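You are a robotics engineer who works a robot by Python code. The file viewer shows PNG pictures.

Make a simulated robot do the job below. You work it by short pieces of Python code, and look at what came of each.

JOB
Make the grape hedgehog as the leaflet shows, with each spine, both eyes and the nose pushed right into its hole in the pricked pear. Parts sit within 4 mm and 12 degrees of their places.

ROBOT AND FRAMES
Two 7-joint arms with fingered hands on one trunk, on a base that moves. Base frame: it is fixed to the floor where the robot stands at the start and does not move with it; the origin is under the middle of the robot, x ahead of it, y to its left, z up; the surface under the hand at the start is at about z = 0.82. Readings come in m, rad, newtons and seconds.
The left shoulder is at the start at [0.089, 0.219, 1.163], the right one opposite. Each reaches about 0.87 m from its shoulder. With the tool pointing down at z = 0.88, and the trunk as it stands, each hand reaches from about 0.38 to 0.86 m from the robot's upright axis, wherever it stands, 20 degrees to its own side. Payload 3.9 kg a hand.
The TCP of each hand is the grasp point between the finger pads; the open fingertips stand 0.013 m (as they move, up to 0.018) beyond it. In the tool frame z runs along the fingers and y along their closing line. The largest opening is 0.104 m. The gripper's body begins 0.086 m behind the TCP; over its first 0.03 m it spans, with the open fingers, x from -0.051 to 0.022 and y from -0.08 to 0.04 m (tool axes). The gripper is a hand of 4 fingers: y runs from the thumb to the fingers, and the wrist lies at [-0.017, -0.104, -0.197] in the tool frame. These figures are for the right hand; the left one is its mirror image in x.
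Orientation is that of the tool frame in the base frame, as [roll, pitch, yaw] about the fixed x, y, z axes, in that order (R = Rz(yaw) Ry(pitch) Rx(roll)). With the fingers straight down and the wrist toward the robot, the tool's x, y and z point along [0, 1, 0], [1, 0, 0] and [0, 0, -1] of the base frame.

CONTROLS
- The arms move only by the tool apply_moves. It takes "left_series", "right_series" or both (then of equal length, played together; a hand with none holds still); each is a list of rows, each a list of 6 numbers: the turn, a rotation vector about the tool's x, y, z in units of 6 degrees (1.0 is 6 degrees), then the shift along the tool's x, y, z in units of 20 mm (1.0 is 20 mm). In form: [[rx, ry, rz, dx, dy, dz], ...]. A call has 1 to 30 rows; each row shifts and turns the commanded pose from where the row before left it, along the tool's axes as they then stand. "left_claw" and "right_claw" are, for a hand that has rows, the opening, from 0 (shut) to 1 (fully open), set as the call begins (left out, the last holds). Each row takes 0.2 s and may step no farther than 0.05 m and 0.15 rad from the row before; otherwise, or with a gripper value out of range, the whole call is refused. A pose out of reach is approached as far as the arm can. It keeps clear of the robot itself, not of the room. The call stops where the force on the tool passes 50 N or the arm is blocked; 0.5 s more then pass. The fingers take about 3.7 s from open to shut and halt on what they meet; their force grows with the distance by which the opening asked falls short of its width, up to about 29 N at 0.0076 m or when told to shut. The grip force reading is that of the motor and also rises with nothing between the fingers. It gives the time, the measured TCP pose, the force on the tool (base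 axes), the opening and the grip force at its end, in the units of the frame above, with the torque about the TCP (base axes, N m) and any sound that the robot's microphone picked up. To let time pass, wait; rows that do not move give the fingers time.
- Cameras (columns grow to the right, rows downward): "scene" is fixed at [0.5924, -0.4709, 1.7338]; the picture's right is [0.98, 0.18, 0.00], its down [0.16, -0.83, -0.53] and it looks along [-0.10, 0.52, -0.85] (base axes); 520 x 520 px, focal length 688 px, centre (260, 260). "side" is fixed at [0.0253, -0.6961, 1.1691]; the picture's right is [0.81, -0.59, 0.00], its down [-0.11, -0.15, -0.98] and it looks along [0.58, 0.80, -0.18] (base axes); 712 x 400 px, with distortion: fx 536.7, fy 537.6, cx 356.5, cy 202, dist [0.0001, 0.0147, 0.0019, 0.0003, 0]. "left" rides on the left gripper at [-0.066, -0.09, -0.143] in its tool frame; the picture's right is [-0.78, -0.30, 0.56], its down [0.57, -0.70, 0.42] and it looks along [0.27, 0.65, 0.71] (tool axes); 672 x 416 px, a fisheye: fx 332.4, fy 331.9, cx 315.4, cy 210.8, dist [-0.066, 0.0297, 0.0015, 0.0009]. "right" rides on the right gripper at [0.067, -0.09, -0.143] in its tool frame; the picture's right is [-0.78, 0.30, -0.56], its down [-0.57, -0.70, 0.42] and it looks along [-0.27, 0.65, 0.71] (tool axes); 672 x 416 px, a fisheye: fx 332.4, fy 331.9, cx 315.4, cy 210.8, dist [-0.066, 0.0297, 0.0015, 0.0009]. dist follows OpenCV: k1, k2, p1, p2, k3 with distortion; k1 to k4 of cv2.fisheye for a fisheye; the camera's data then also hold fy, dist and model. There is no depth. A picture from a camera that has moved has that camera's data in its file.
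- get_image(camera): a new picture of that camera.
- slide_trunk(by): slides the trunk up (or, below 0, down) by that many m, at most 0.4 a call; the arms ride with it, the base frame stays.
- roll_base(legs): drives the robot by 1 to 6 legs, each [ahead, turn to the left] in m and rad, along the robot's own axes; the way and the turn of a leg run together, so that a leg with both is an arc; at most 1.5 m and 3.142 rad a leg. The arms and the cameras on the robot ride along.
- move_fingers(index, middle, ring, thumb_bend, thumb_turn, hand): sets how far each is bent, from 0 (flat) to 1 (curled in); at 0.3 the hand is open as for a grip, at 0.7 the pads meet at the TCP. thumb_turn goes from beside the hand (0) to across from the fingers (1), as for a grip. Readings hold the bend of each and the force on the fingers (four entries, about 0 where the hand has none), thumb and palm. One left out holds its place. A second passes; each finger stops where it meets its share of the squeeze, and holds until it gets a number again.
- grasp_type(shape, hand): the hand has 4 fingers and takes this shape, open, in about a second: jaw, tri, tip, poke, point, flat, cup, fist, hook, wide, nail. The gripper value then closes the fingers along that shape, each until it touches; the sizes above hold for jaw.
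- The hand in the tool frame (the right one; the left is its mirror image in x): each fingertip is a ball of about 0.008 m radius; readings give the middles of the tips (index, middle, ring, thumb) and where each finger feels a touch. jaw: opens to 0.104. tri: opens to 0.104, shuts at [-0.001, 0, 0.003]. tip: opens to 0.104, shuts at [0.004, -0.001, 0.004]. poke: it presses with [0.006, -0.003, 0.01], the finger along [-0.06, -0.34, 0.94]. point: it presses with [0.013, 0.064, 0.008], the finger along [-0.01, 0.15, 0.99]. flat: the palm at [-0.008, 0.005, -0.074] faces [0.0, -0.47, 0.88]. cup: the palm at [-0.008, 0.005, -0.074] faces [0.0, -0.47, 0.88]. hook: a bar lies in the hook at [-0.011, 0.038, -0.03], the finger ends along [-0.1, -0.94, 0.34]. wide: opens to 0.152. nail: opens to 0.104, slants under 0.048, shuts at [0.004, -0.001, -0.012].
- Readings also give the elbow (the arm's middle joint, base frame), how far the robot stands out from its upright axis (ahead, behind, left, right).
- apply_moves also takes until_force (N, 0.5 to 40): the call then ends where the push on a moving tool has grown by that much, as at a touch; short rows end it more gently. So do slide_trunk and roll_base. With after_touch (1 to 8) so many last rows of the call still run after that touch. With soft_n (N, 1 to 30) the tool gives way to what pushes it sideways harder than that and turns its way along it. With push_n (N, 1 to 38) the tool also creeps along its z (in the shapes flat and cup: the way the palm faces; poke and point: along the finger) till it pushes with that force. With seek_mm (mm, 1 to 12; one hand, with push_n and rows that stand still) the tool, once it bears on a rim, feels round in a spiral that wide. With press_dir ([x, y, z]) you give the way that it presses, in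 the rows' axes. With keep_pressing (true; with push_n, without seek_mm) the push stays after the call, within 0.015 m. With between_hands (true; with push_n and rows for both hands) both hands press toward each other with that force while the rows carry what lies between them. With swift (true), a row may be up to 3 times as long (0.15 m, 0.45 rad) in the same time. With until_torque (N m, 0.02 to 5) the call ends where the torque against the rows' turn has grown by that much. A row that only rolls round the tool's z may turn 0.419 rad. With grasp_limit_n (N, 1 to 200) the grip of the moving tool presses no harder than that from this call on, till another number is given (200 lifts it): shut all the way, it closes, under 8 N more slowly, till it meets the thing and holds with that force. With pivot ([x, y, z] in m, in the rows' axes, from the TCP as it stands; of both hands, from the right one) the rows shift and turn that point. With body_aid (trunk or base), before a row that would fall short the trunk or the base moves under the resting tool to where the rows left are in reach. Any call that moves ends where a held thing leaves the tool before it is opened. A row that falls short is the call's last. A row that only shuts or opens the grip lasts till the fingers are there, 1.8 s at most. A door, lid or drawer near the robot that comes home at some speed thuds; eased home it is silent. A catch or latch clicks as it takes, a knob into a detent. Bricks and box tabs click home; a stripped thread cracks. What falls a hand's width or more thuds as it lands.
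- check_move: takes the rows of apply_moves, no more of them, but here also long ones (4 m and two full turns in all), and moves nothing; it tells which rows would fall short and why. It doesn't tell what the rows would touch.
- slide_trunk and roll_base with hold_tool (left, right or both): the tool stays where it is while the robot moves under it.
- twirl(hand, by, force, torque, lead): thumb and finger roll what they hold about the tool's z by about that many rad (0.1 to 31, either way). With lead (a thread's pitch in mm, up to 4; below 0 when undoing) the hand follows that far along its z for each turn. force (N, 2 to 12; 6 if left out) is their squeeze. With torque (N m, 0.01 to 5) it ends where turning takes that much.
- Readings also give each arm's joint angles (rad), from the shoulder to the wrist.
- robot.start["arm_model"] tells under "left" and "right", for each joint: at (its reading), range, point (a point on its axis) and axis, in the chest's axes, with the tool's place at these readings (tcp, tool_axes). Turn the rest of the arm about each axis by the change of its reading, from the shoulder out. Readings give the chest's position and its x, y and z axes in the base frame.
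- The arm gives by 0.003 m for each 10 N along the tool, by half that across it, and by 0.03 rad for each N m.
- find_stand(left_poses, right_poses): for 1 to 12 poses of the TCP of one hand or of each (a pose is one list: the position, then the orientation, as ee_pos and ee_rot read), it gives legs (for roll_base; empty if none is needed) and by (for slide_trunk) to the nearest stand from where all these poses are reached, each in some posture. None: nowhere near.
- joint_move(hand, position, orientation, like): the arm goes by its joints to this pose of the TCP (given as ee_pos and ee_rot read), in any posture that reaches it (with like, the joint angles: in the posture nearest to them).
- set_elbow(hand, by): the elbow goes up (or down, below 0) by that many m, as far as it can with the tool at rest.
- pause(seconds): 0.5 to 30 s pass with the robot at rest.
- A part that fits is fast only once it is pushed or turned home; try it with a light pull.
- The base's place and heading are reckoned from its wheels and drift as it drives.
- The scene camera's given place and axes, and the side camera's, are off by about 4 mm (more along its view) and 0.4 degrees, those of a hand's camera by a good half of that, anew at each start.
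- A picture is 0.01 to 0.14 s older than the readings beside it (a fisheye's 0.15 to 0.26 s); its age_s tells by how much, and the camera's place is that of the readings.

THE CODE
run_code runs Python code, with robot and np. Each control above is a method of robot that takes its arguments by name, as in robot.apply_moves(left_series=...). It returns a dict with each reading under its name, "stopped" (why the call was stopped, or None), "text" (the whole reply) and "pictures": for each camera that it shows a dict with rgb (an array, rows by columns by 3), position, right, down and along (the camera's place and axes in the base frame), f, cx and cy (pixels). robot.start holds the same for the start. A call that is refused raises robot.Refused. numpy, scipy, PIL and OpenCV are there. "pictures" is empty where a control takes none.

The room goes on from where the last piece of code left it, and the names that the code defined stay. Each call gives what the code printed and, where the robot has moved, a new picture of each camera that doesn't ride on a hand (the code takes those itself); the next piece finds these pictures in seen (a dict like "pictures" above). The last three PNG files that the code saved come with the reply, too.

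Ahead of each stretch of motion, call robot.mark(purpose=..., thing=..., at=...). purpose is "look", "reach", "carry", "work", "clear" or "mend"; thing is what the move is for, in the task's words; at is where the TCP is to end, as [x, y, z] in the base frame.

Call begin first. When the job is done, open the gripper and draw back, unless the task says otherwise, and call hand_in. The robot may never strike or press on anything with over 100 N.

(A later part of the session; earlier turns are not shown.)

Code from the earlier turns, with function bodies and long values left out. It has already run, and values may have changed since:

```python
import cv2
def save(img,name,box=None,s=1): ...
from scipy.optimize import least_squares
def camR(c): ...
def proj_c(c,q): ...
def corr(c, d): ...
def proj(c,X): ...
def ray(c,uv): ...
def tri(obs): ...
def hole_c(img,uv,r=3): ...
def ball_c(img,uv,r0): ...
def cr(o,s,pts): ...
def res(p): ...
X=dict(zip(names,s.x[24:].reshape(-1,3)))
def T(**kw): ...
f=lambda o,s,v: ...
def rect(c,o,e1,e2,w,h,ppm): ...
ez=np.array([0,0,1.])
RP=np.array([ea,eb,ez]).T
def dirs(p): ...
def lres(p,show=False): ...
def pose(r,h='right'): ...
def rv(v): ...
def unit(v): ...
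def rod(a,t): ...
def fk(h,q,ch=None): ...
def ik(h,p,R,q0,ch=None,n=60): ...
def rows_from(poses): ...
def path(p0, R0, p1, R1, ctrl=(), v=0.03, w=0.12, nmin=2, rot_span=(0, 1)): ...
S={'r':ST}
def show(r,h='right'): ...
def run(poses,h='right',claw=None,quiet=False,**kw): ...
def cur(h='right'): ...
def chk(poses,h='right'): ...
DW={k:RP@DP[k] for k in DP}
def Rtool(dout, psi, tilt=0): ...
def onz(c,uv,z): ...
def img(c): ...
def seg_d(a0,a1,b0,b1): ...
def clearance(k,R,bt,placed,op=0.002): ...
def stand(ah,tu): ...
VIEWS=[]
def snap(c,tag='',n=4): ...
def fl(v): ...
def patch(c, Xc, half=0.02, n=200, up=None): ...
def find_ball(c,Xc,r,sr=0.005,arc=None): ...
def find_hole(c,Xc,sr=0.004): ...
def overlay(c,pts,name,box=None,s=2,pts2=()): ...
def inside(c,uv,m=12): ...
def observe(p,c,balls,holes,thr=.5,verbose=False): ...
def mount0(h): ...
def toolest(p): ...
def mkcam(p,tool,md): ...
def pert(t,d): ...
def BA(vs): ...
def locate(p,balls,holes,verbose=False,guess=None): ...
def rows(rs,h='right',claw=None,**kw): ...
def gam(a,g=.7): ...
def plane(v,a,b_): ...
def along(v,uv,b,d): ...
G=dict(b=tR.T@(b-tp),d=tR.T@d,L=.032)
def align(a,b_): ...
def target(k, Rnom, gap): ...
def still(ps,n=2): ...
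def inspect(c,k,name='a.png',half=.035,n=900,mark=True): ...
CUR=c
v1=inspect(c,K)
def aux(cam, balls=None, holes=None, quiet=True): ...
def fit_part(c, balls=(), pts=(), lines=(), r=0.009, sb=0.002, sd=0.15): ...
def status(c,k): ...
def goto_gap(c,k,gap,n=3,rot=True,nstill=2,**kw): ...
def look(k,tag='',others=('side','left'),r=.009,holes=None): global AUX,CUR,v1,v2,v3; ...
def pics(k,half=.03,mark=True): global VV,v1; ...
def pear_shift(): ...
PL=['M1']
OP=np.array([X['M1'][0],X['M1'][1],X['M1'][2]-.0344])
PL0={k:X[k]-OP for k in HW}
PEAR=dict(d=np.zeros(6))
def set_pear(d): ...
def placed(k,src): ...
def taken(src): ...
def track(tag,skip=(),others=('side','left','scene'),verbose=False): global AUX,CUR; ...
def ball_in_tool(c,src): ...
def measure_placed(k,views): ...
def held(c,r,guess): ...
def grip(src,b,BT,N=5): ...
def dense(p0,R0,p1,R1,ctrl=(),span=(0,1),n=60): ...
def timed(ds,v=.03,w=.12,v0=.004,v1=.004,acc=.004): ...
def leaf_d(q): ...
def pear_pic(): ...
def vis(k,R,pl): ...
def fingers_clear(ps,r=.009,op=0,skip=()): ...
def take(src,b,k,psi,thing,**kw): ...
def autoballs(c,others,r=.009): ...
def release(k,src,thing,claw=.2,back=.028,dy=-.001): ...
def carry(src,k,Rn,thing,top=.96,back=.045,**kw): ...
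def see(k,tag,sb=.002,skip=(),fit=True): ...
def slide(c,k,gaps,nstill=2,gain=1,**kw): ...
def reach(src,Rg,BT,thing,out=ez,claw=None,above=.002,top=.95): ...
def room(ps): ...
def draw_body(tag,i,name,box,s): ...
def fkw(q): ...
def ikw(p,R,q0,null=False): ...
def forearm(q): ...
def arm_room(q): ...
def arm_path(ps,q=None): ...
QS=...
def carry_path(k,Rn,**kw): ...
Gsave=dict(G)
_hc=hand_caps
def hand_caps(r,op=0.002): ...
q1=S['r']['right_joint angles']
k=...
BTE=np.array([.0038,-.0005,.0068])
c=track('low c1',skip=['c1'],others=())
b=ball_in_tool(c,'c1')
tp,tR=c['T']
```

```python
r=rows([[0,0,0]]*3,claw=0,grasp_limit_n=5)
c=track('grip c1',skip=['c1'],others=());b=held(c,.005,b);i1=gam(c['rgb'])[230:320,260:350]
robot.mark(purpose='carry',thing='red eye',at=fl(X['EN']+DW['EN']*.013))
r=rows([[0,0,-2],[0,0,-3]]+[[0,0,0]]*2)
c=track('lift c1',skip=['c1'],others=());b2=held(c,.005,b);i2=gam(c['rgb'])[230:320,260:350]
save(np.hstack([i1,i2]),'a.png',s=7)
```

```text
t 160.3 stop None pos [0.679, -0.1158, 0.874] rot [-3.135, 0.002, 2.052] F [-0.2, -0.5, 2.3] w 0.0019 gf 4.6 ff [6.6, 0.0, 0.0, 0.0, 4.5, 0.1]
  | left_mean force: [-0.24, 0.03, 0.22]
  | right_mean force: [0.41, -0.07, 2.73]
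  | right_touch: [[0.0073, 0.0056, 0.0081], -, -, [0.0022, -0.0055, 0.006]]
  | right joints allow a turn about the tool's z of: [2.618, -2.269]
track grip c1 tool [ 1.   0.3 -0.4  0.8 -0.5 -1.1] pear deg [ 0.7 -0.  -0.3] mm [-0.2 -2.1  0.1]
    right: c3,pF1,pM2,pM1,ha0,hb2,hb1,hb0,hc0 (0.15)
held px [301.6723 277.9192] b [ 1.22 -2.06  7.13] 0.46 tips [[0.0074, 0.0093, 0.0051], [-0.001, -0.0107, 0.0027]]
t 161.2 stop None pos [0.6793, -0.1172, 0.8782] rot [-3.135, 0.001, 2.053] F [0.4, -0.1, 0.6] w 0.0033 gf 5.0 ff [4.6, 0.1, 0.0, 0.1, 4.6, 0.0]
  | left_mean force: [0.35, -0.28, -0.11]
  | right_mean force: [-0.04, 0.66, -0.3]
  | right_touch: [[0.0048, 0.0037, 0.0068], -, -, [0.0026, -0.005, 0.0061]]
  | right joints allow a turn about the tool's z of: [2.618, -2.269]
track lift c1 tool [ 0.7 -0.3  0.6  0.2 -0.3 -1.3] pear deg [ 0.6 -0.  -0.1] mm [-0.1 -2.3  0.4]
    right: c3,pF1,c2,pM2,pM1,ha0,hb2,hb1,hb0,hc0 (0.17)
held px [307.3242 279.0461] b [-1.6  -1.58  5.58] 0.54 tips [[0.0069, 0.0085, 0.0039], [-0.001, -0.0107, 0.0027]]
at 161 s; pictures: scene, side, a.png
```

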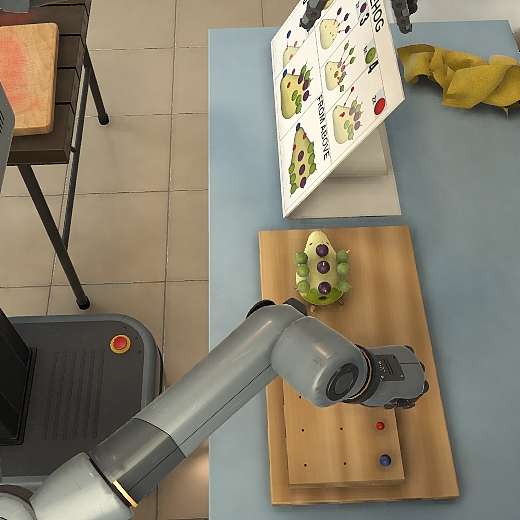

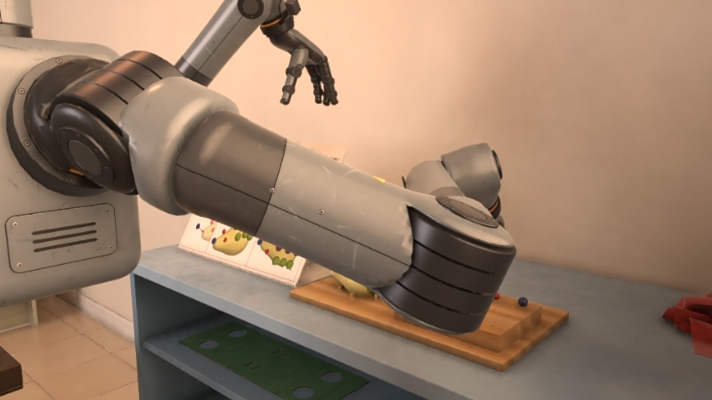

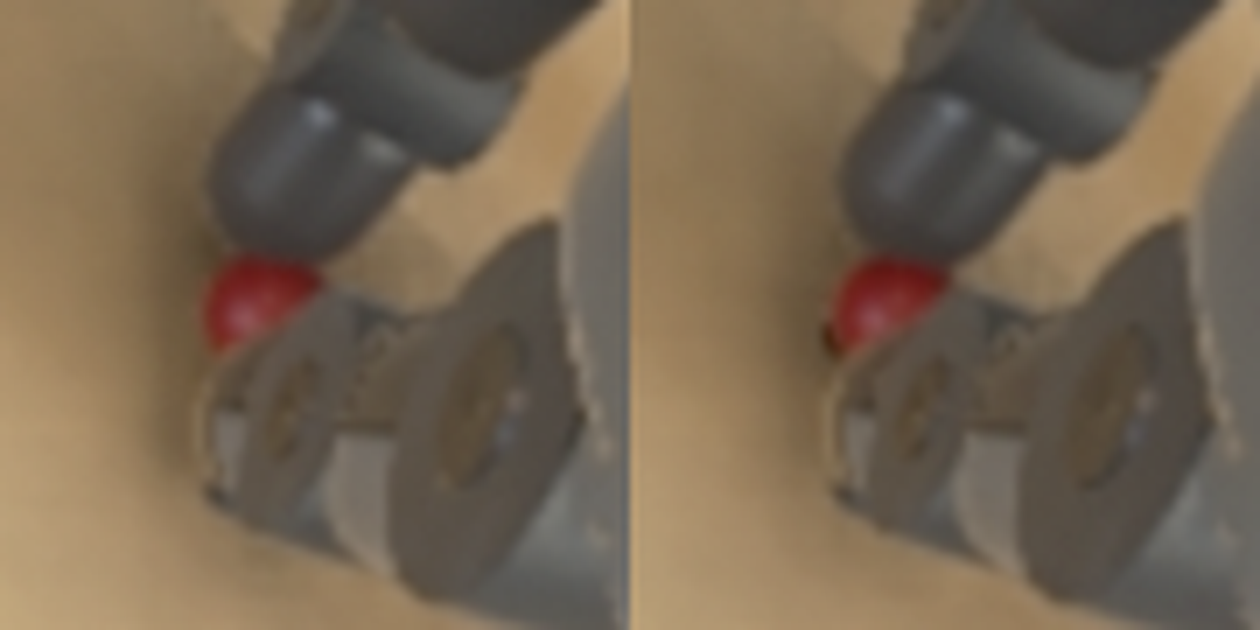

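```python
ARC={.009:(160,390),.007:(150,335),.005:(155,305)}
def held(c,r,guess):
    tp,tR=c['T'];bw=tp+tR@guess;q,rr,ok=find_ball(c,bw,r,sr=.004 if r>.008 else .0017,arc=ARC[r]);d=ray(c,q)[0]
    b=tR.T@(c['position']+d*((bw-c['position'])@d)-tp);print('held px',q,'b',np.round(b*1000,2),round(rr*1000,2),round(ok,2),'tips',c['tips'][[0,3]].tolist());return b
def autoballs(c,others,r=.009):
    tp,tR=c['T'];b=tp+tR@G['b'];o=[]
    q,rr,ok=find_ball(c,b,r,sr=.004 if r>.008 else .0017,arc=ARC[r]);print('ball: right',np.round(q,1),round(rr*1000,2),round(ok,2),end='; ');o.append((c,q,.15 if ok>.6 and abs(rr-r)<.0005 else 1.5))
    for v in others:
        q,rr,ok=find_ball(v,b,r,sr=.003);e=q-proj(v,b)[0]
        if ok>.6 and np.linalg.norm(e)<1.3: o.append((v,q,.4 if v['cam']=='left' else .7));print(v['cam'],np.round(e,1),round(ok,2),end='; ')
    print();return o
b=held(c,.005,np.array([.0037,-.001,.0075]))
G.update(b=b,d=np.array([0,0,1.]),L=.02)
K='EN';c=carry('c1',K,Rtool(DW[K],15),'red eye',top=.985,back=.07,lift=.02,gap=.008)
```

```text
held px [296.9595 274.3995] b [ 4.35 -1.3   7.94] 4.61 0.83 tips [[0.0069, 0.0085, 0.0039], [-0.001, -0.0107, 0.0027]]
19 leaflet 57 left hand 172 board 31 block 20 pick to others 13 every row is in reach
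arm: leaflet 202 left 253 err 0.1 elbow z 0.96 q6 -1.45
fingers clear 13.5
t 165.3 stop None pos [0.5363, 0.0959, 0.9053] rot [2.494, 0.313, 1.878] F [-0.4, 0.3, -0.4] w 0.0028 gf 4.8 ff [4.9, 0.0, 0.0, 0.0, 5.0, 0.0]
  | left_mean force: [0.25, 0.04, 0.06]
  | right_mean force: [0.08, 0.21, -0.2]
  | right_touch: [[0.0059, 0.0046, 0.0061], -, -, [0.0025, -0.0042, 0.0062]]
  | right joints allow a turn about the tool's z of: [1.396, -5.236]
elbow [0.3347, -0.2922, 0.9554] [0.599, 0.656, -1.25, 2.096, -0.548, -1.454, 1.201]
track pre EN tool [ 0.2  0.1 -0.2 -0.3 -0.4 -0.4] pear deg [ 0.6 -0.  -0.4] mm [-0.7 -1.9 -0.1]
    right: pN1 (0.03) | side: c3,c2 (0.01) | left: pM0,pN1,c2,pM2,pM1,hc1,hb1,EF,hb0,hc0,ha0 (0.50) | scene: pN2,c3,pM0,pN1,c2,pM2,pM1,hc1,ha1,hb1,hb0,ha2,hb3,ha3,hc0,hb2,ha0 (0.16)
[[0.0068, 0.0099, 0.004], [0.0007, -0.0104, 0.0033]]
ball: right [296.2 273.7] 4.54 1.0; scene [0.9 0.3] 0.67; 
part b [ 4.48   -0.5019  9.0851] d [0. 0. 1.] res [ 0.  -0.   0.1 -0.5 -0.1 -0. ]
gap 7.7 tip off (tool) [0.1191 1.5292 0.0029] ball height 27.7 off [0.0178 1.4997 0.0023] angle 0.3
at 165 s; pictures: scene, side, a.png, sl.png
```

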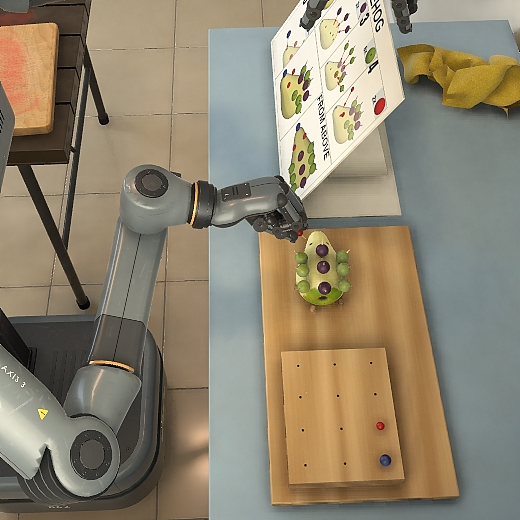

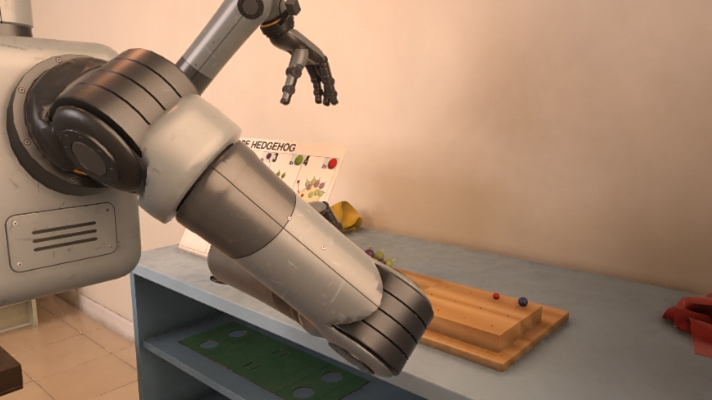

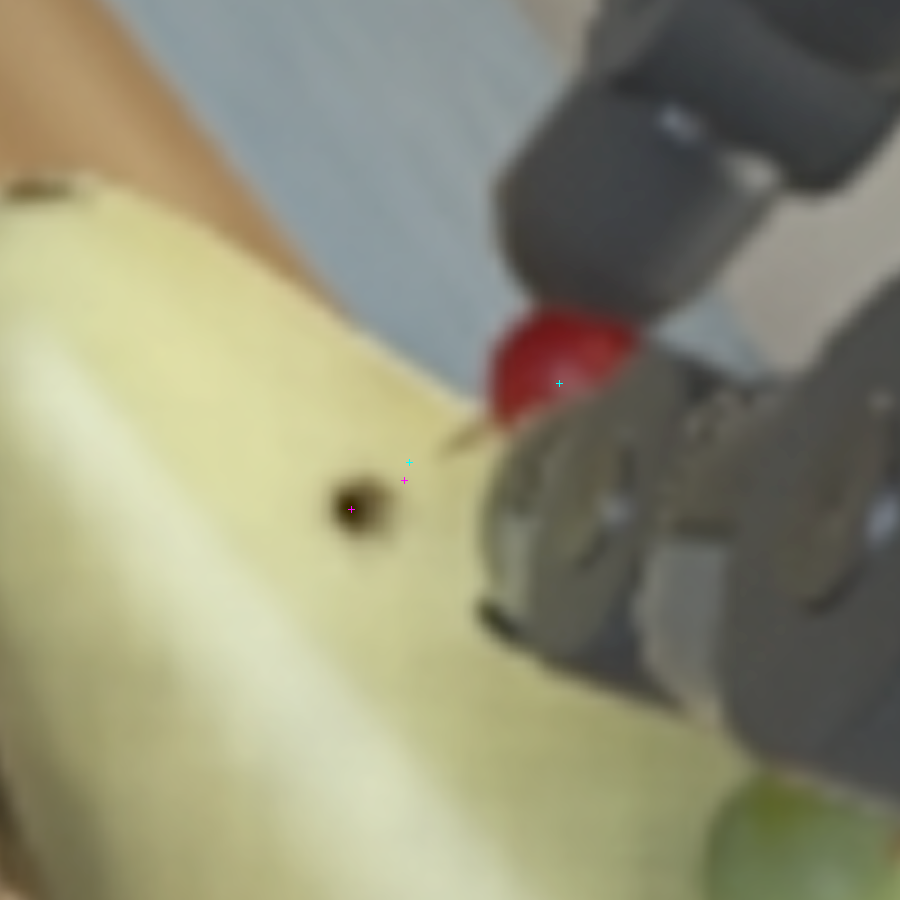

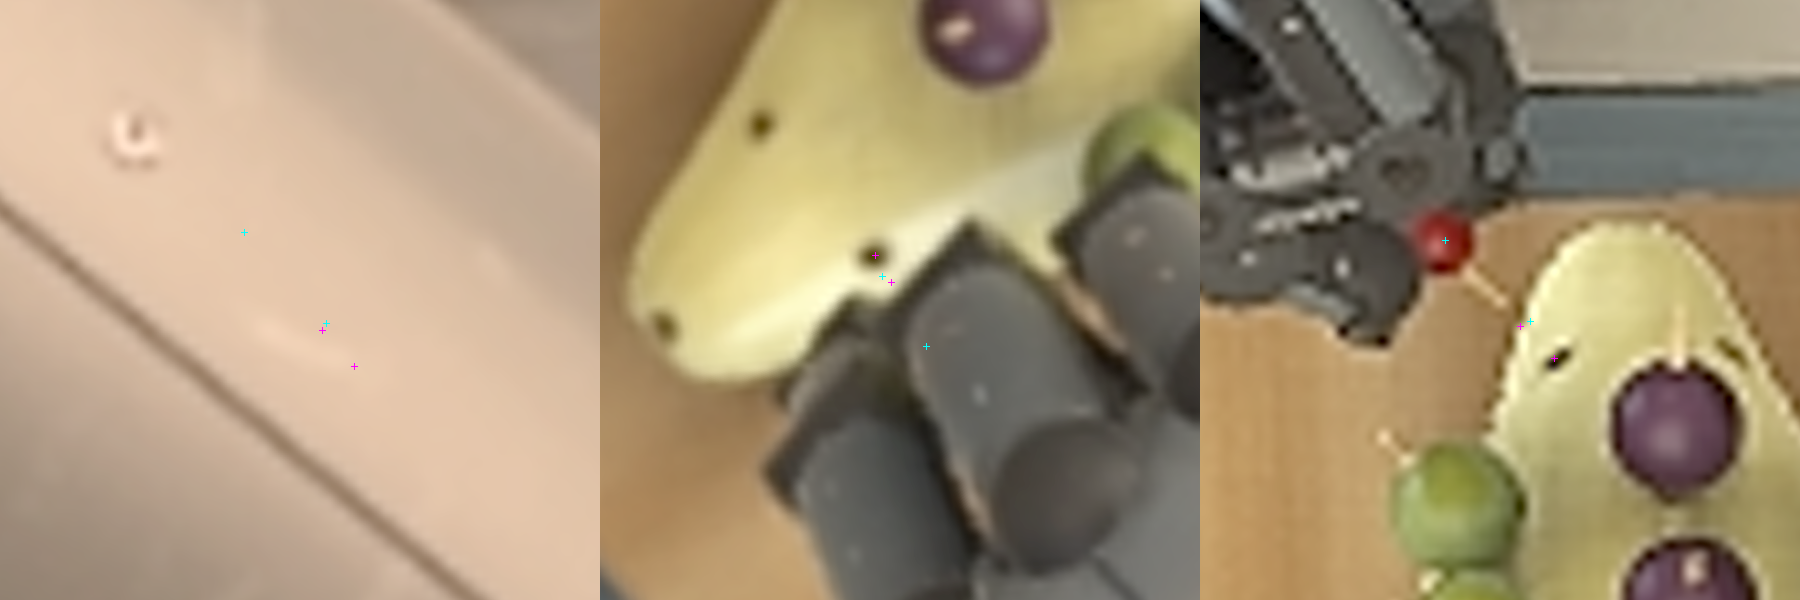

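```python
tg={v['tag']:v for v in VIEWS if v['cam']=='right'}
def pearpt(v,x): return OP+v['pear'][3:]+rv(v['pear'][:3])@x
no=[];ims=[]
for t,i in [('pre EN',None),('pre EN',1),('pre N0',None),('home N0',None),('pre M0',None),('home M0',None),('pre F0',None),('after M1',None),('at a0',1),('at c1',1)]:
    v=tg[t];cc=v['c'] if i is None else v['aux'][i];w=pearpt(v,PL0['NO'])
    q,a,b_=find_hole(cc,w,sr=.003);pv=patch(cc,w,.012,300);im=gam(pv['rgb']).copy()
    cv2.drawMarker(im,(150,150),(255,0,255),cv2.MARKER_CROSS,9,1)
    if q is not None:
        u=proj(pv,cc['position']+ray(cc,q)[0])[0];cv2.drawMarker(im,(int(u[0]),int(u[1])),(0,255,255),cv2.MARKER_CROSS,9,1)
    ims.append(im);no.append((v,cc,q,pv));print(t,i,a,b_,np.degrees(np.arccos(unit(cc['position']-w)@DW['NO'])))
save(np.vstack([np.hstack(ims[:5]),np.hstack(ims[5:])]),'b.png');save(tg['pre EN']['rgb'],'r.png',s=2)
```

```text
pre EN None 0.3584905660377358 0.13962264150943396 68.39294415469331
pre EN 1 0.5853658536585366 0.34146341463414637 48.02496937342082
pre N0 None 0.8012048192771084 0.18674698795180722 49.07629356432686
home N0 None 0.8658536585365854 0.14634146341463414 50.24850295411669
pre M0 None 0.8606060606060606 0.06060606060606061 37.165384770704094
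home M0 None 0.8928571428571429 0.10119047619047619 40.2464798563223
pre F0 None 0.8023255813953488 0.4069767441860465 45.408509515345266
after M1 None 0.5586206896551724 0.3586206896551724 62.70032592603208
at a0 1 0.5520504731861199 0.33753943217665616 47.937066122601706
at c1 1 0.5960264900662252 0.33774834437086093 48.04297704676342
at 165 s; pictures: b.png, r.png
```

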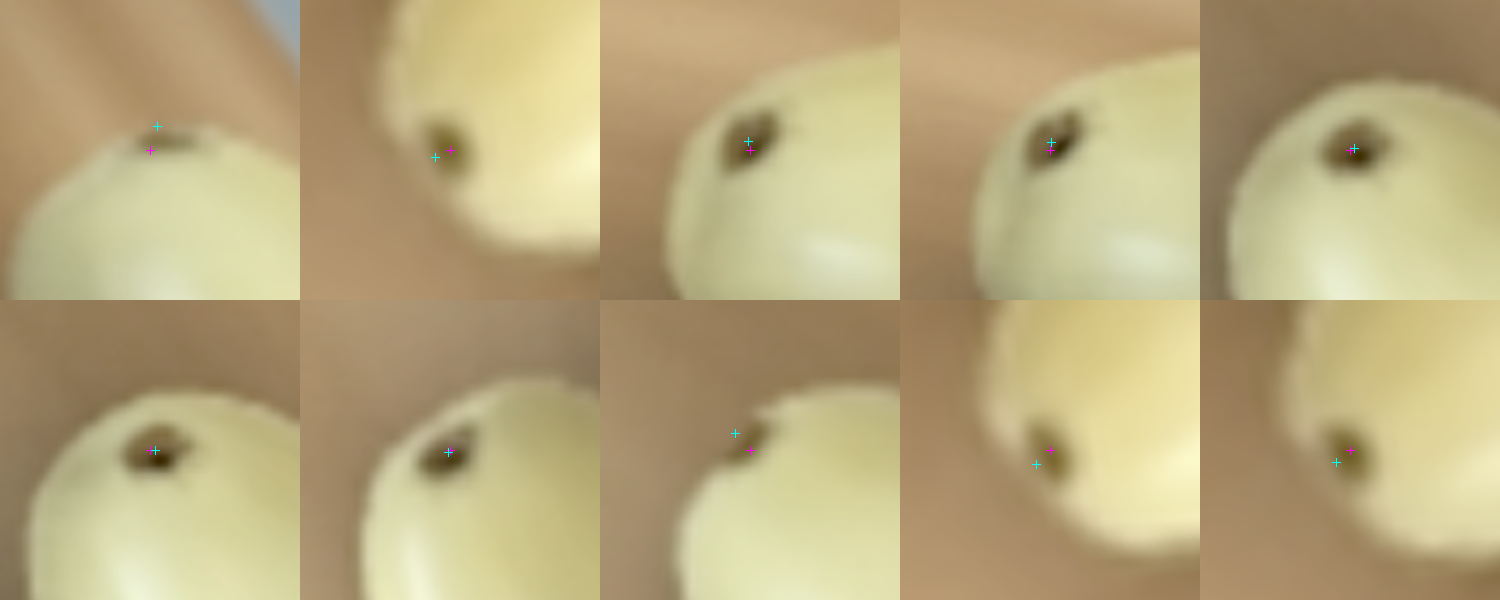

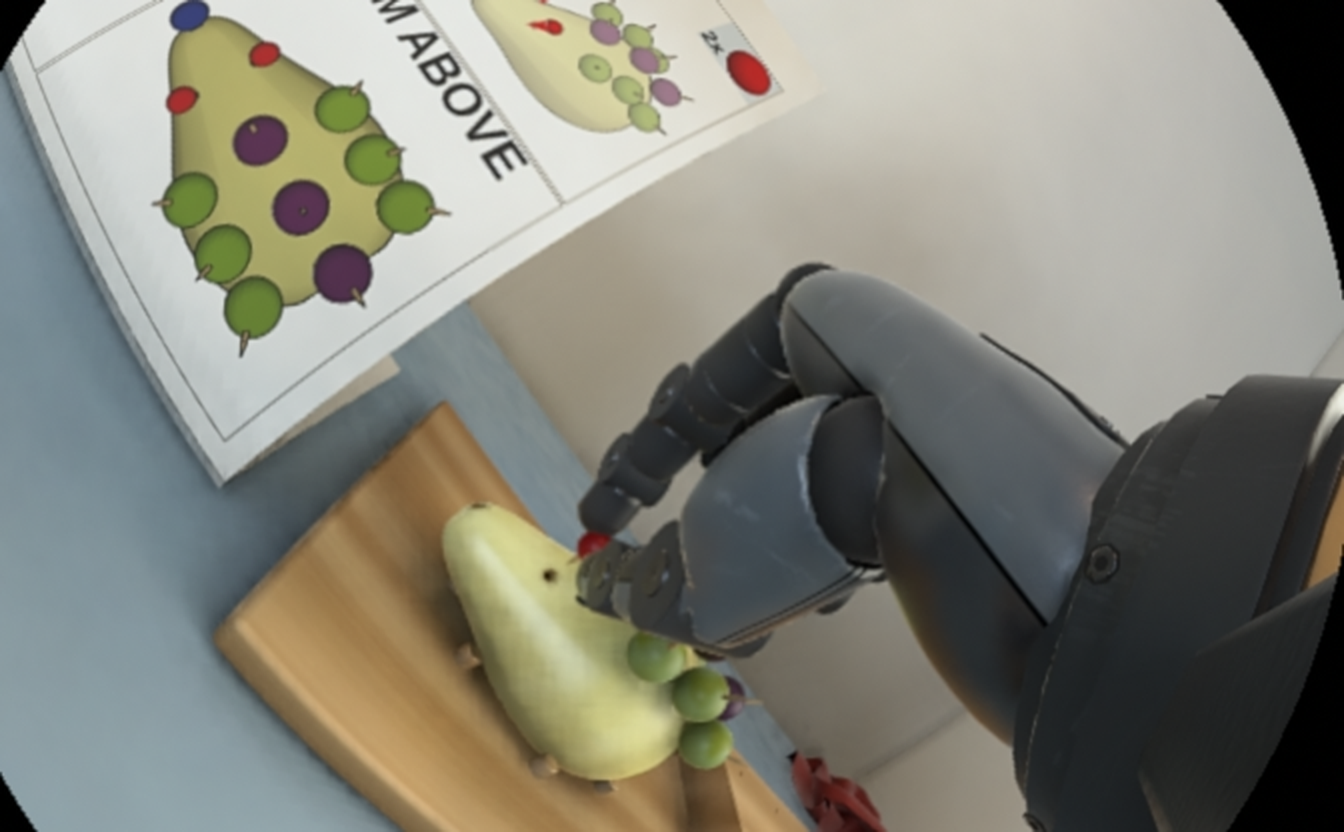

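```python
cl=[(166,140),(145,150),(150,142),(153,141),(155,146),(157,149),(147,153),(148,143),(147,151),(146,151)]
s_=least_squares(lambda x:np.concatenate([proj(pv,pearpt(v,x))[0]-u for (v,cc,q,pv),u in zip(no,cl)]),PL0['NO'],x_scale=.001,loss='soft_l1',f_scale=3)
print(RP.T@s_.x*1000,np.round(s_.fun));PL0['NO']=s_.x;set_pear(PEAR['d'])
va,vs_=v1,VV[2]
def back(v,cam,uv): return proj(cam,cam['position']+ray(v,uv)[0])[0]
c0_,s0_=CUR,AUX[2];clicks=[back(va,c0_,u) for u in[(567,384),(445,452),(480,431)]]+[back(vs_,s0_,u) for u in[(243,241),(305,302)]]
c=track('pre EN b');G.update(b=np.array([.004,-.0008,.008]),L=.0175)
fit_part(c,[(c,clicks[0],.25),(AUX[2],clicks[3],.5)],[],[(c,clicks[1],.3),(c,clicks[2],.3),(AUX[2],clicks[4],.4)],sb=.001,sd=.04);status(c,K)
robot.mark(purpose='work',thing='red eye',at=fl(target(K,c['T'][1],-.012)[0]))
r=goto_gap(c,K,0.0005,n=3,rot=False);c=see(K,'mouth ',fit=False)
```

```text
[-86.476   -0.047    5.8771] [-8.  1.  2.  0.  2. -3. -0. -2. -0.  1. -2. -3. -1. -2.  1.  0.  0. -1.  1. -1.]
track pre EN b tool [-0.7  0.7 -0.5 -1.   0.2 -0.6] pear deg [ 1.1  0.2 -0.5] mm [-0.8 -1.5 -0.1]
    right: pN1,pN0,EN (0.29) | side: c3,c2 (0.00) | left: pM0,c2,pM2,pM1,hc1,ha0,hb1,EF,hb0,hc0,EN (0.50) | scene: pN2,c3,pM0,pN1,c2,pM2,pM1,hc1,ha1,ha0,hb2,hb1,hb0,ha2,hb3,ha3,hc0,EN (0.17)
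part b [ 3.9705 -0.3371  9.073 ] d [ 0.0012 -0.0191  0.9998] res [ 0.  -0.2  0.3 -0.9 -0.4 -0.2 -0.1  0.3  0.4]
gap 10.7 tip off (tool) [ 0.3829  0.8764 -0.0059] ball height 28.2 off [ 0.283   1.3624 -0.0105] angle 1.6
t 166.4 stop None pos [0.5411, 0.0934, 0.8994] rot [2.494, 0.313, 1.878] F [0.3, -0.3, 0.4] w 0.0028 gf 4.7 ff [5.0, 0.0, 0.0, 0.0, 5.0, 0.0]
  | left_mean force: [-0.27, 0.02, 0.33]
  | right_mean force: [0.11, 0.01, 0.05]
  | right_touch: [[0.0061, 0.0042, 0.0065], -, -, [0.0025, -0.0049, 0.0057]]
  | right joints allow a turn about the tool's z of: [1.396, -5.236]
track mouth EN tool [ 0.4  0.1  0.1  0.1  0.5 -0.9] pear deg [ 0.8  0.2 -0.4] mm [-0.8 -1.8 -0. ]
    right: pN1 (0.04) | side: c3,c2 (0.01) | left: pM0,pN1,c2,pM2,pM1,hc1,hb1,EF,hb0,hc0,ha0 (0.54) | scene: pN2,c3,pM0,c2,pM2,pM1,hc1,ha1,hb1,hb0,ha2,hb3,ha3,hc0,hb2,ha0 (0.16)
[[0.0068, 0.0099, 0.004], [0.0007, -0.0104, 0.0033]]
ball: right [296.2 273.6] 4.55 1.0; 
gap -0.3 tip off (tool) [-1.1964 -0.2072 -0.0022] ball height 17.2 off [-1.2572  0.1721 -0.0033] angle 1.3
at 166 s; pictures: scene, side, a.png, sl.png
```

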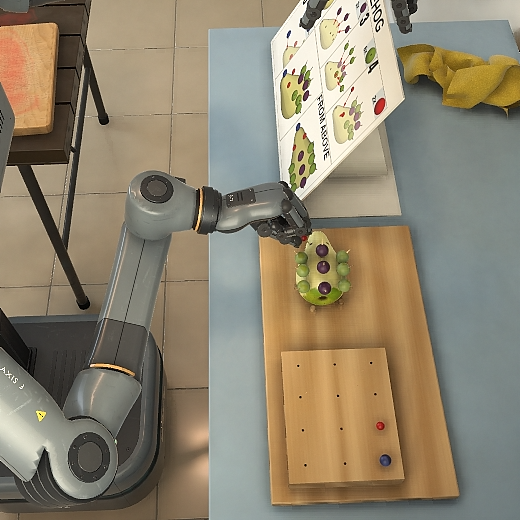

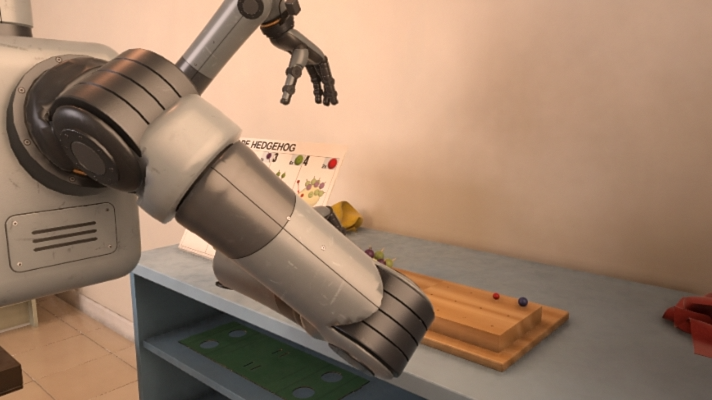

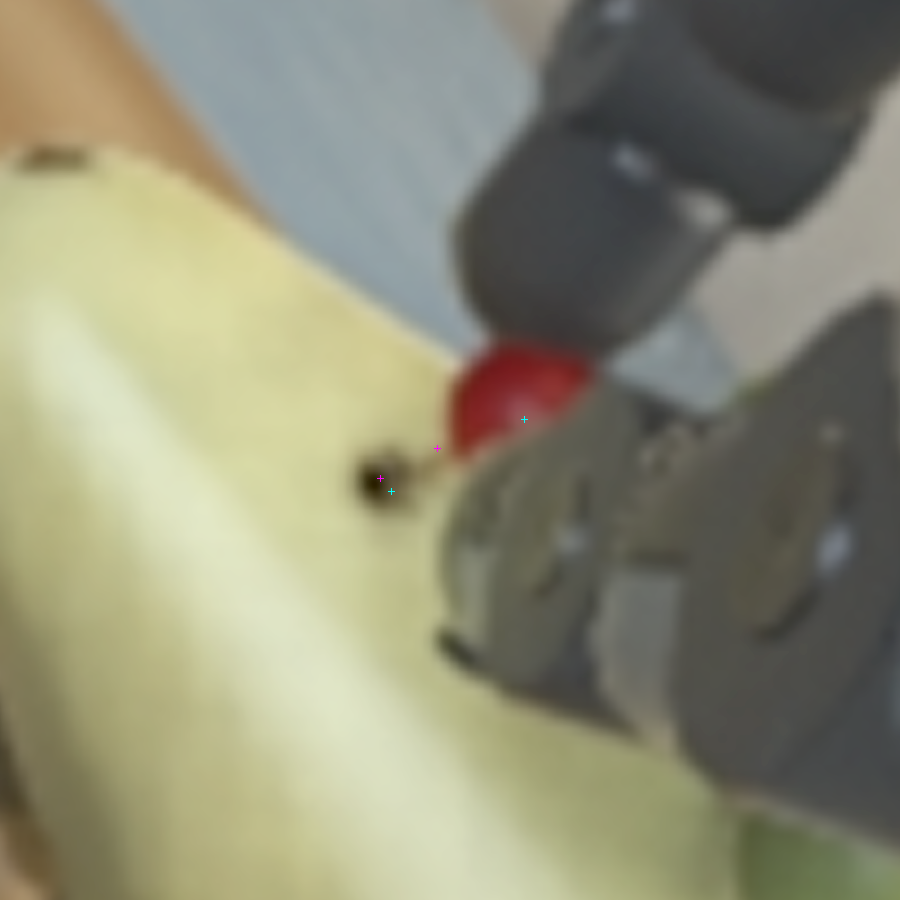

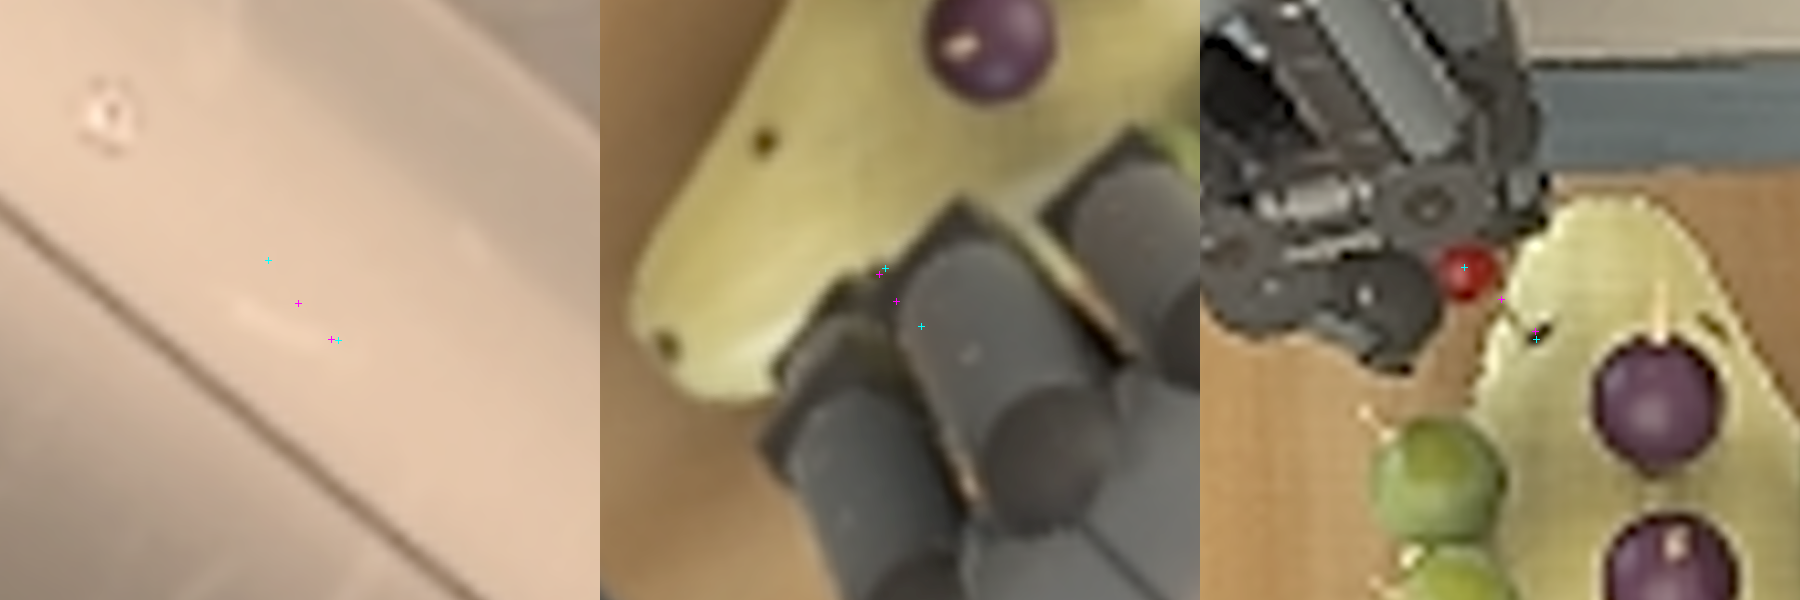

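```python
r=slide(c,K,[-.8,-2.5,-5,-8,-10.5,-12,-12.7],until_force=2,gain=.8)
c=see(K,'home ',fit=False)
```

```text
t 168.4 stop None pos [0.5502, 0.0935, 0.8897] rot [2.494, 0.313, 1.878] F [0.5, -0.1, 0.7] w 0.0028 gf 4.6 ff [4.9, 0.0, 0.1, 0.0, 4.7, 0.0]
  | left_mean force: [-0.36, -0.3, 0.14]
  | right_mean force: [0.06, -0.04, 0.03]
  | right_touch: [[0.0063, 0.0039, 0.0067], -, -, [0.0021, -0.005, 0.0062]]
  | right joints allow a turn about the tool's z of: [1.571, -5.236]
track home EN tool [ 1.1 -0.   0.7  0.4  0.7 -0.8] pear deg [ 0.5 -0.3 -0.5] mm [-0.5 -2.  -0.1]
    right: pN2,pN1 (0.20) | side: c3,c2 (0.00) | left: pM0,c2,pM2,pM1,hc1,hb1,EF,hb0,hc0,ha0 (0.51) | scene: pN2,c3,pM0,pN1,c2,pM2,pM1,hc1,ha1,hb1,hb0,ha2,hb3,ha3,hc0,hb2,ha0 (0.16)
[[0.0068, 0.0099, 0.004], [0.0007, -0.0104, 0.0033]]
ball: right [296.6 273.9] 4.77 1.0; scene [-0.3  0.5] 0.7; 
gap -13.0 tip off (tool) [-0.5808  1.5607  0.0029] ball height 4.5 off [-0.7553  1.8062  0.0026] angle 1.0
at 168 s; pictures: scene, side, a.png, sl.png
```

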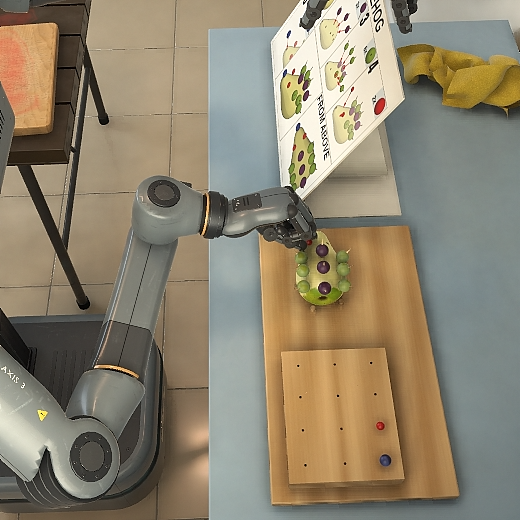

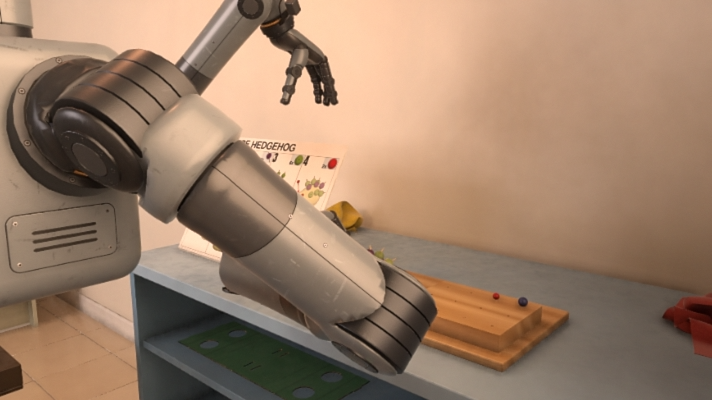

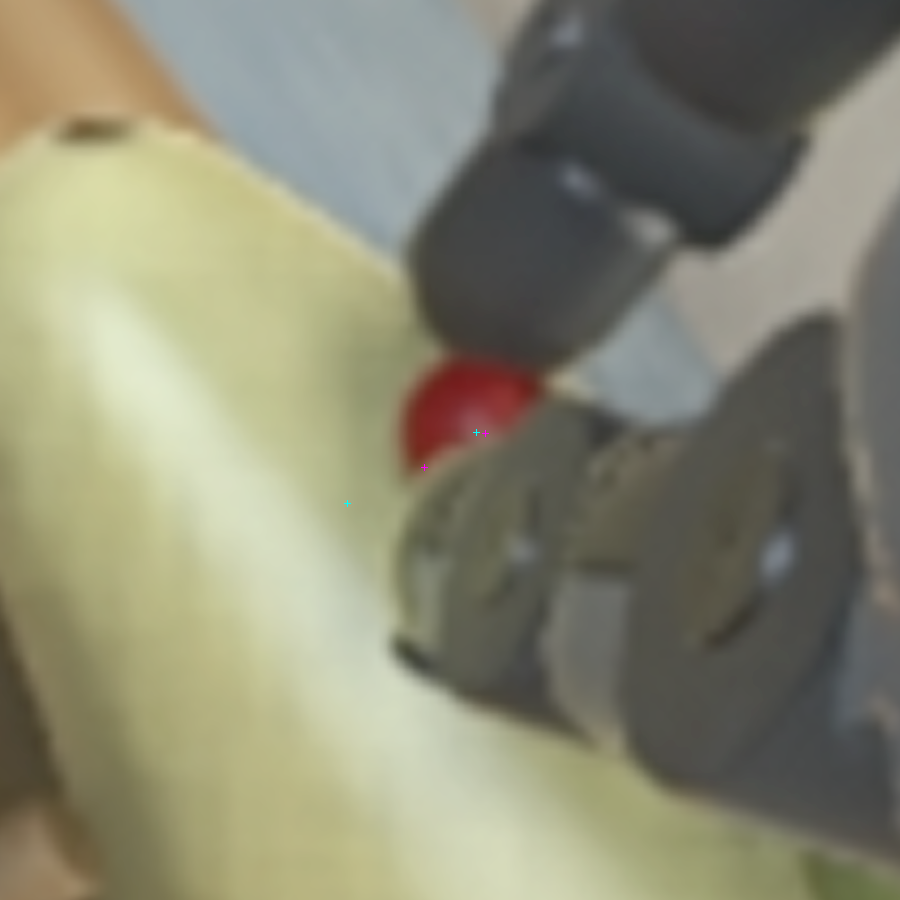

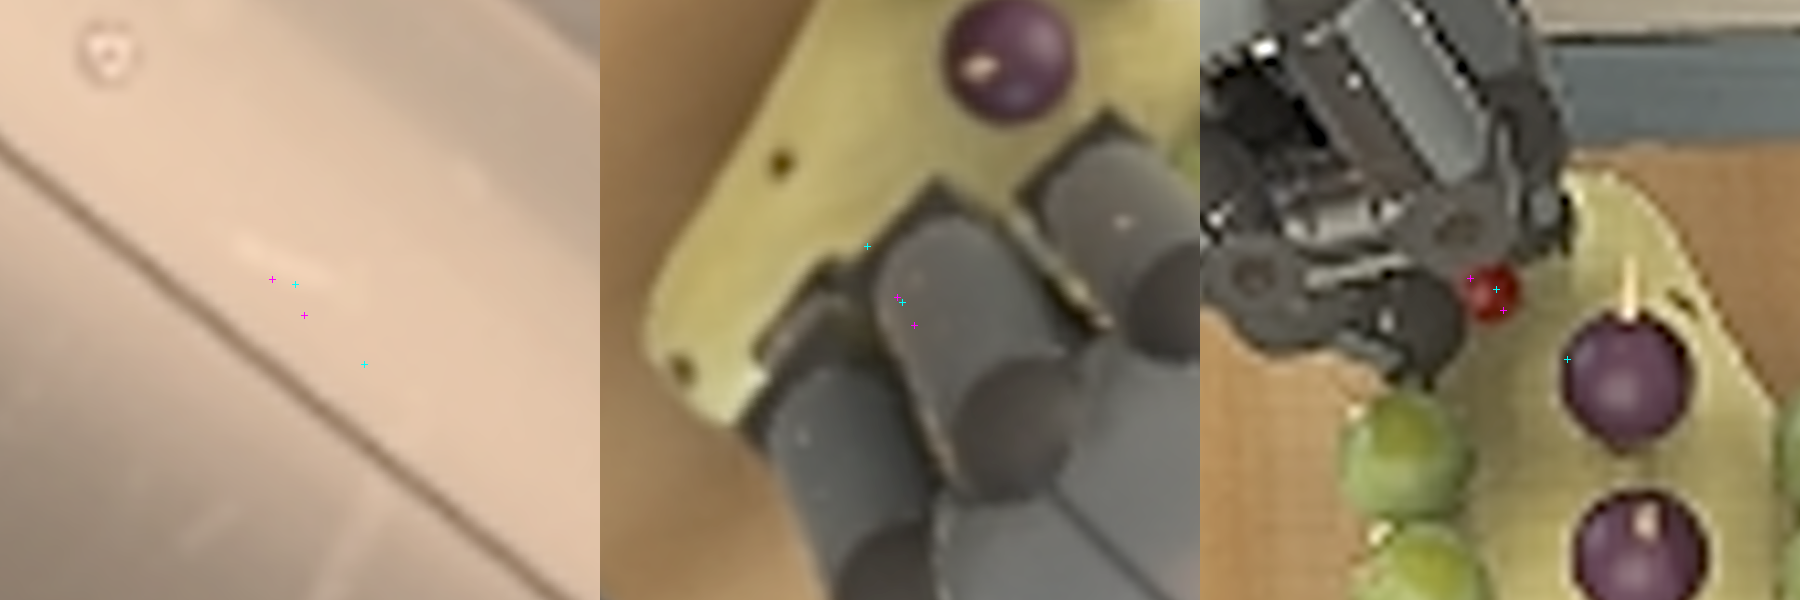

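```python
fit_part(c,[(v1,(477,433),.2),(VV[2],(291,293),.3)],sb=.002);status(c,K)
dd=c['T'][1].T@-DW[K]
r=rows([dd*.6+[0,-.3,0],dd*.5]+[[0,0,0]]*3)
c=see(K,'home2 ',sb=.001)
```

```text
part b [ 3.938  -0.6829  8.7311] d [ 0.0012 -0.0191  0.9998] res [ 0.1 -0.4  0.6 -2.1  0.2  0.2]
gap -12.7 tip off (tool) [-0.6163  1.2132  0.0008] ball height 4.8 off [-0.7908  1.4587  0.0005] angle 1.0
t 169.5 stop None pos [0.5484, 0.0943, 0.8879] rot [2.494, 0.313, 1.878] F [-0.3, -0.2, 0.5] w 0.0028 gf 5.3 ff [5.5, 0.0, 0.0, 0.0, 4.8, 0.0]
  | left_mean force: [-0.27, -0.31, 0.05]
  | right_mean force: [-0.24, 0.31, 0.52]
  | right_touch: [[0.0059, 0.0038, 0.0064], -, -, [0.0018, -0.0051, 0.0062]]
  | right joints allow a turn about the tool's z of: [1.571, -5.236]
track home2 EN tool [ 0.2  0.   0.1  0.1  0.3 -0.3] pear deg [ 0.6 -0.  -0.5] mm [-0.4 -1.8 -0.3]
    right: pN1 (0.02) | side: c3,c2 (0.01) | left: pM0,pN1,c2,pM2,pM1,hc1,hb1,EF,hb0,hc0,ha0 (0.50) | scene: c3,pM0,pN1,c2,pM2,pM1,hc1,ha1,hb1,hb0,ha2,hb3,ha3,hc0,hb2,ha0 (0.17)
[[0.0068, 0.0099, 0.004], [0.0007, -0.0104, 0.0033]]
ball: right [296.5 273.7] 4.67 1.0; scene [0.9 0.9] 0.62; 
part b [3.9818 0.0207 9.8433] d [ 0.0012 -0.0191  0.9998] res [ 0.  -0.1  0.2 -1.6 -0.4 -0.2]
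gap -13.3 tip off (tool) [0.7248 0.7269 0.005 ] ball height 4.2 off [0.6123 1.0329 0.0049] angle 1.1
at 170 s; pictures: scene, side, a.png, sl.png
```

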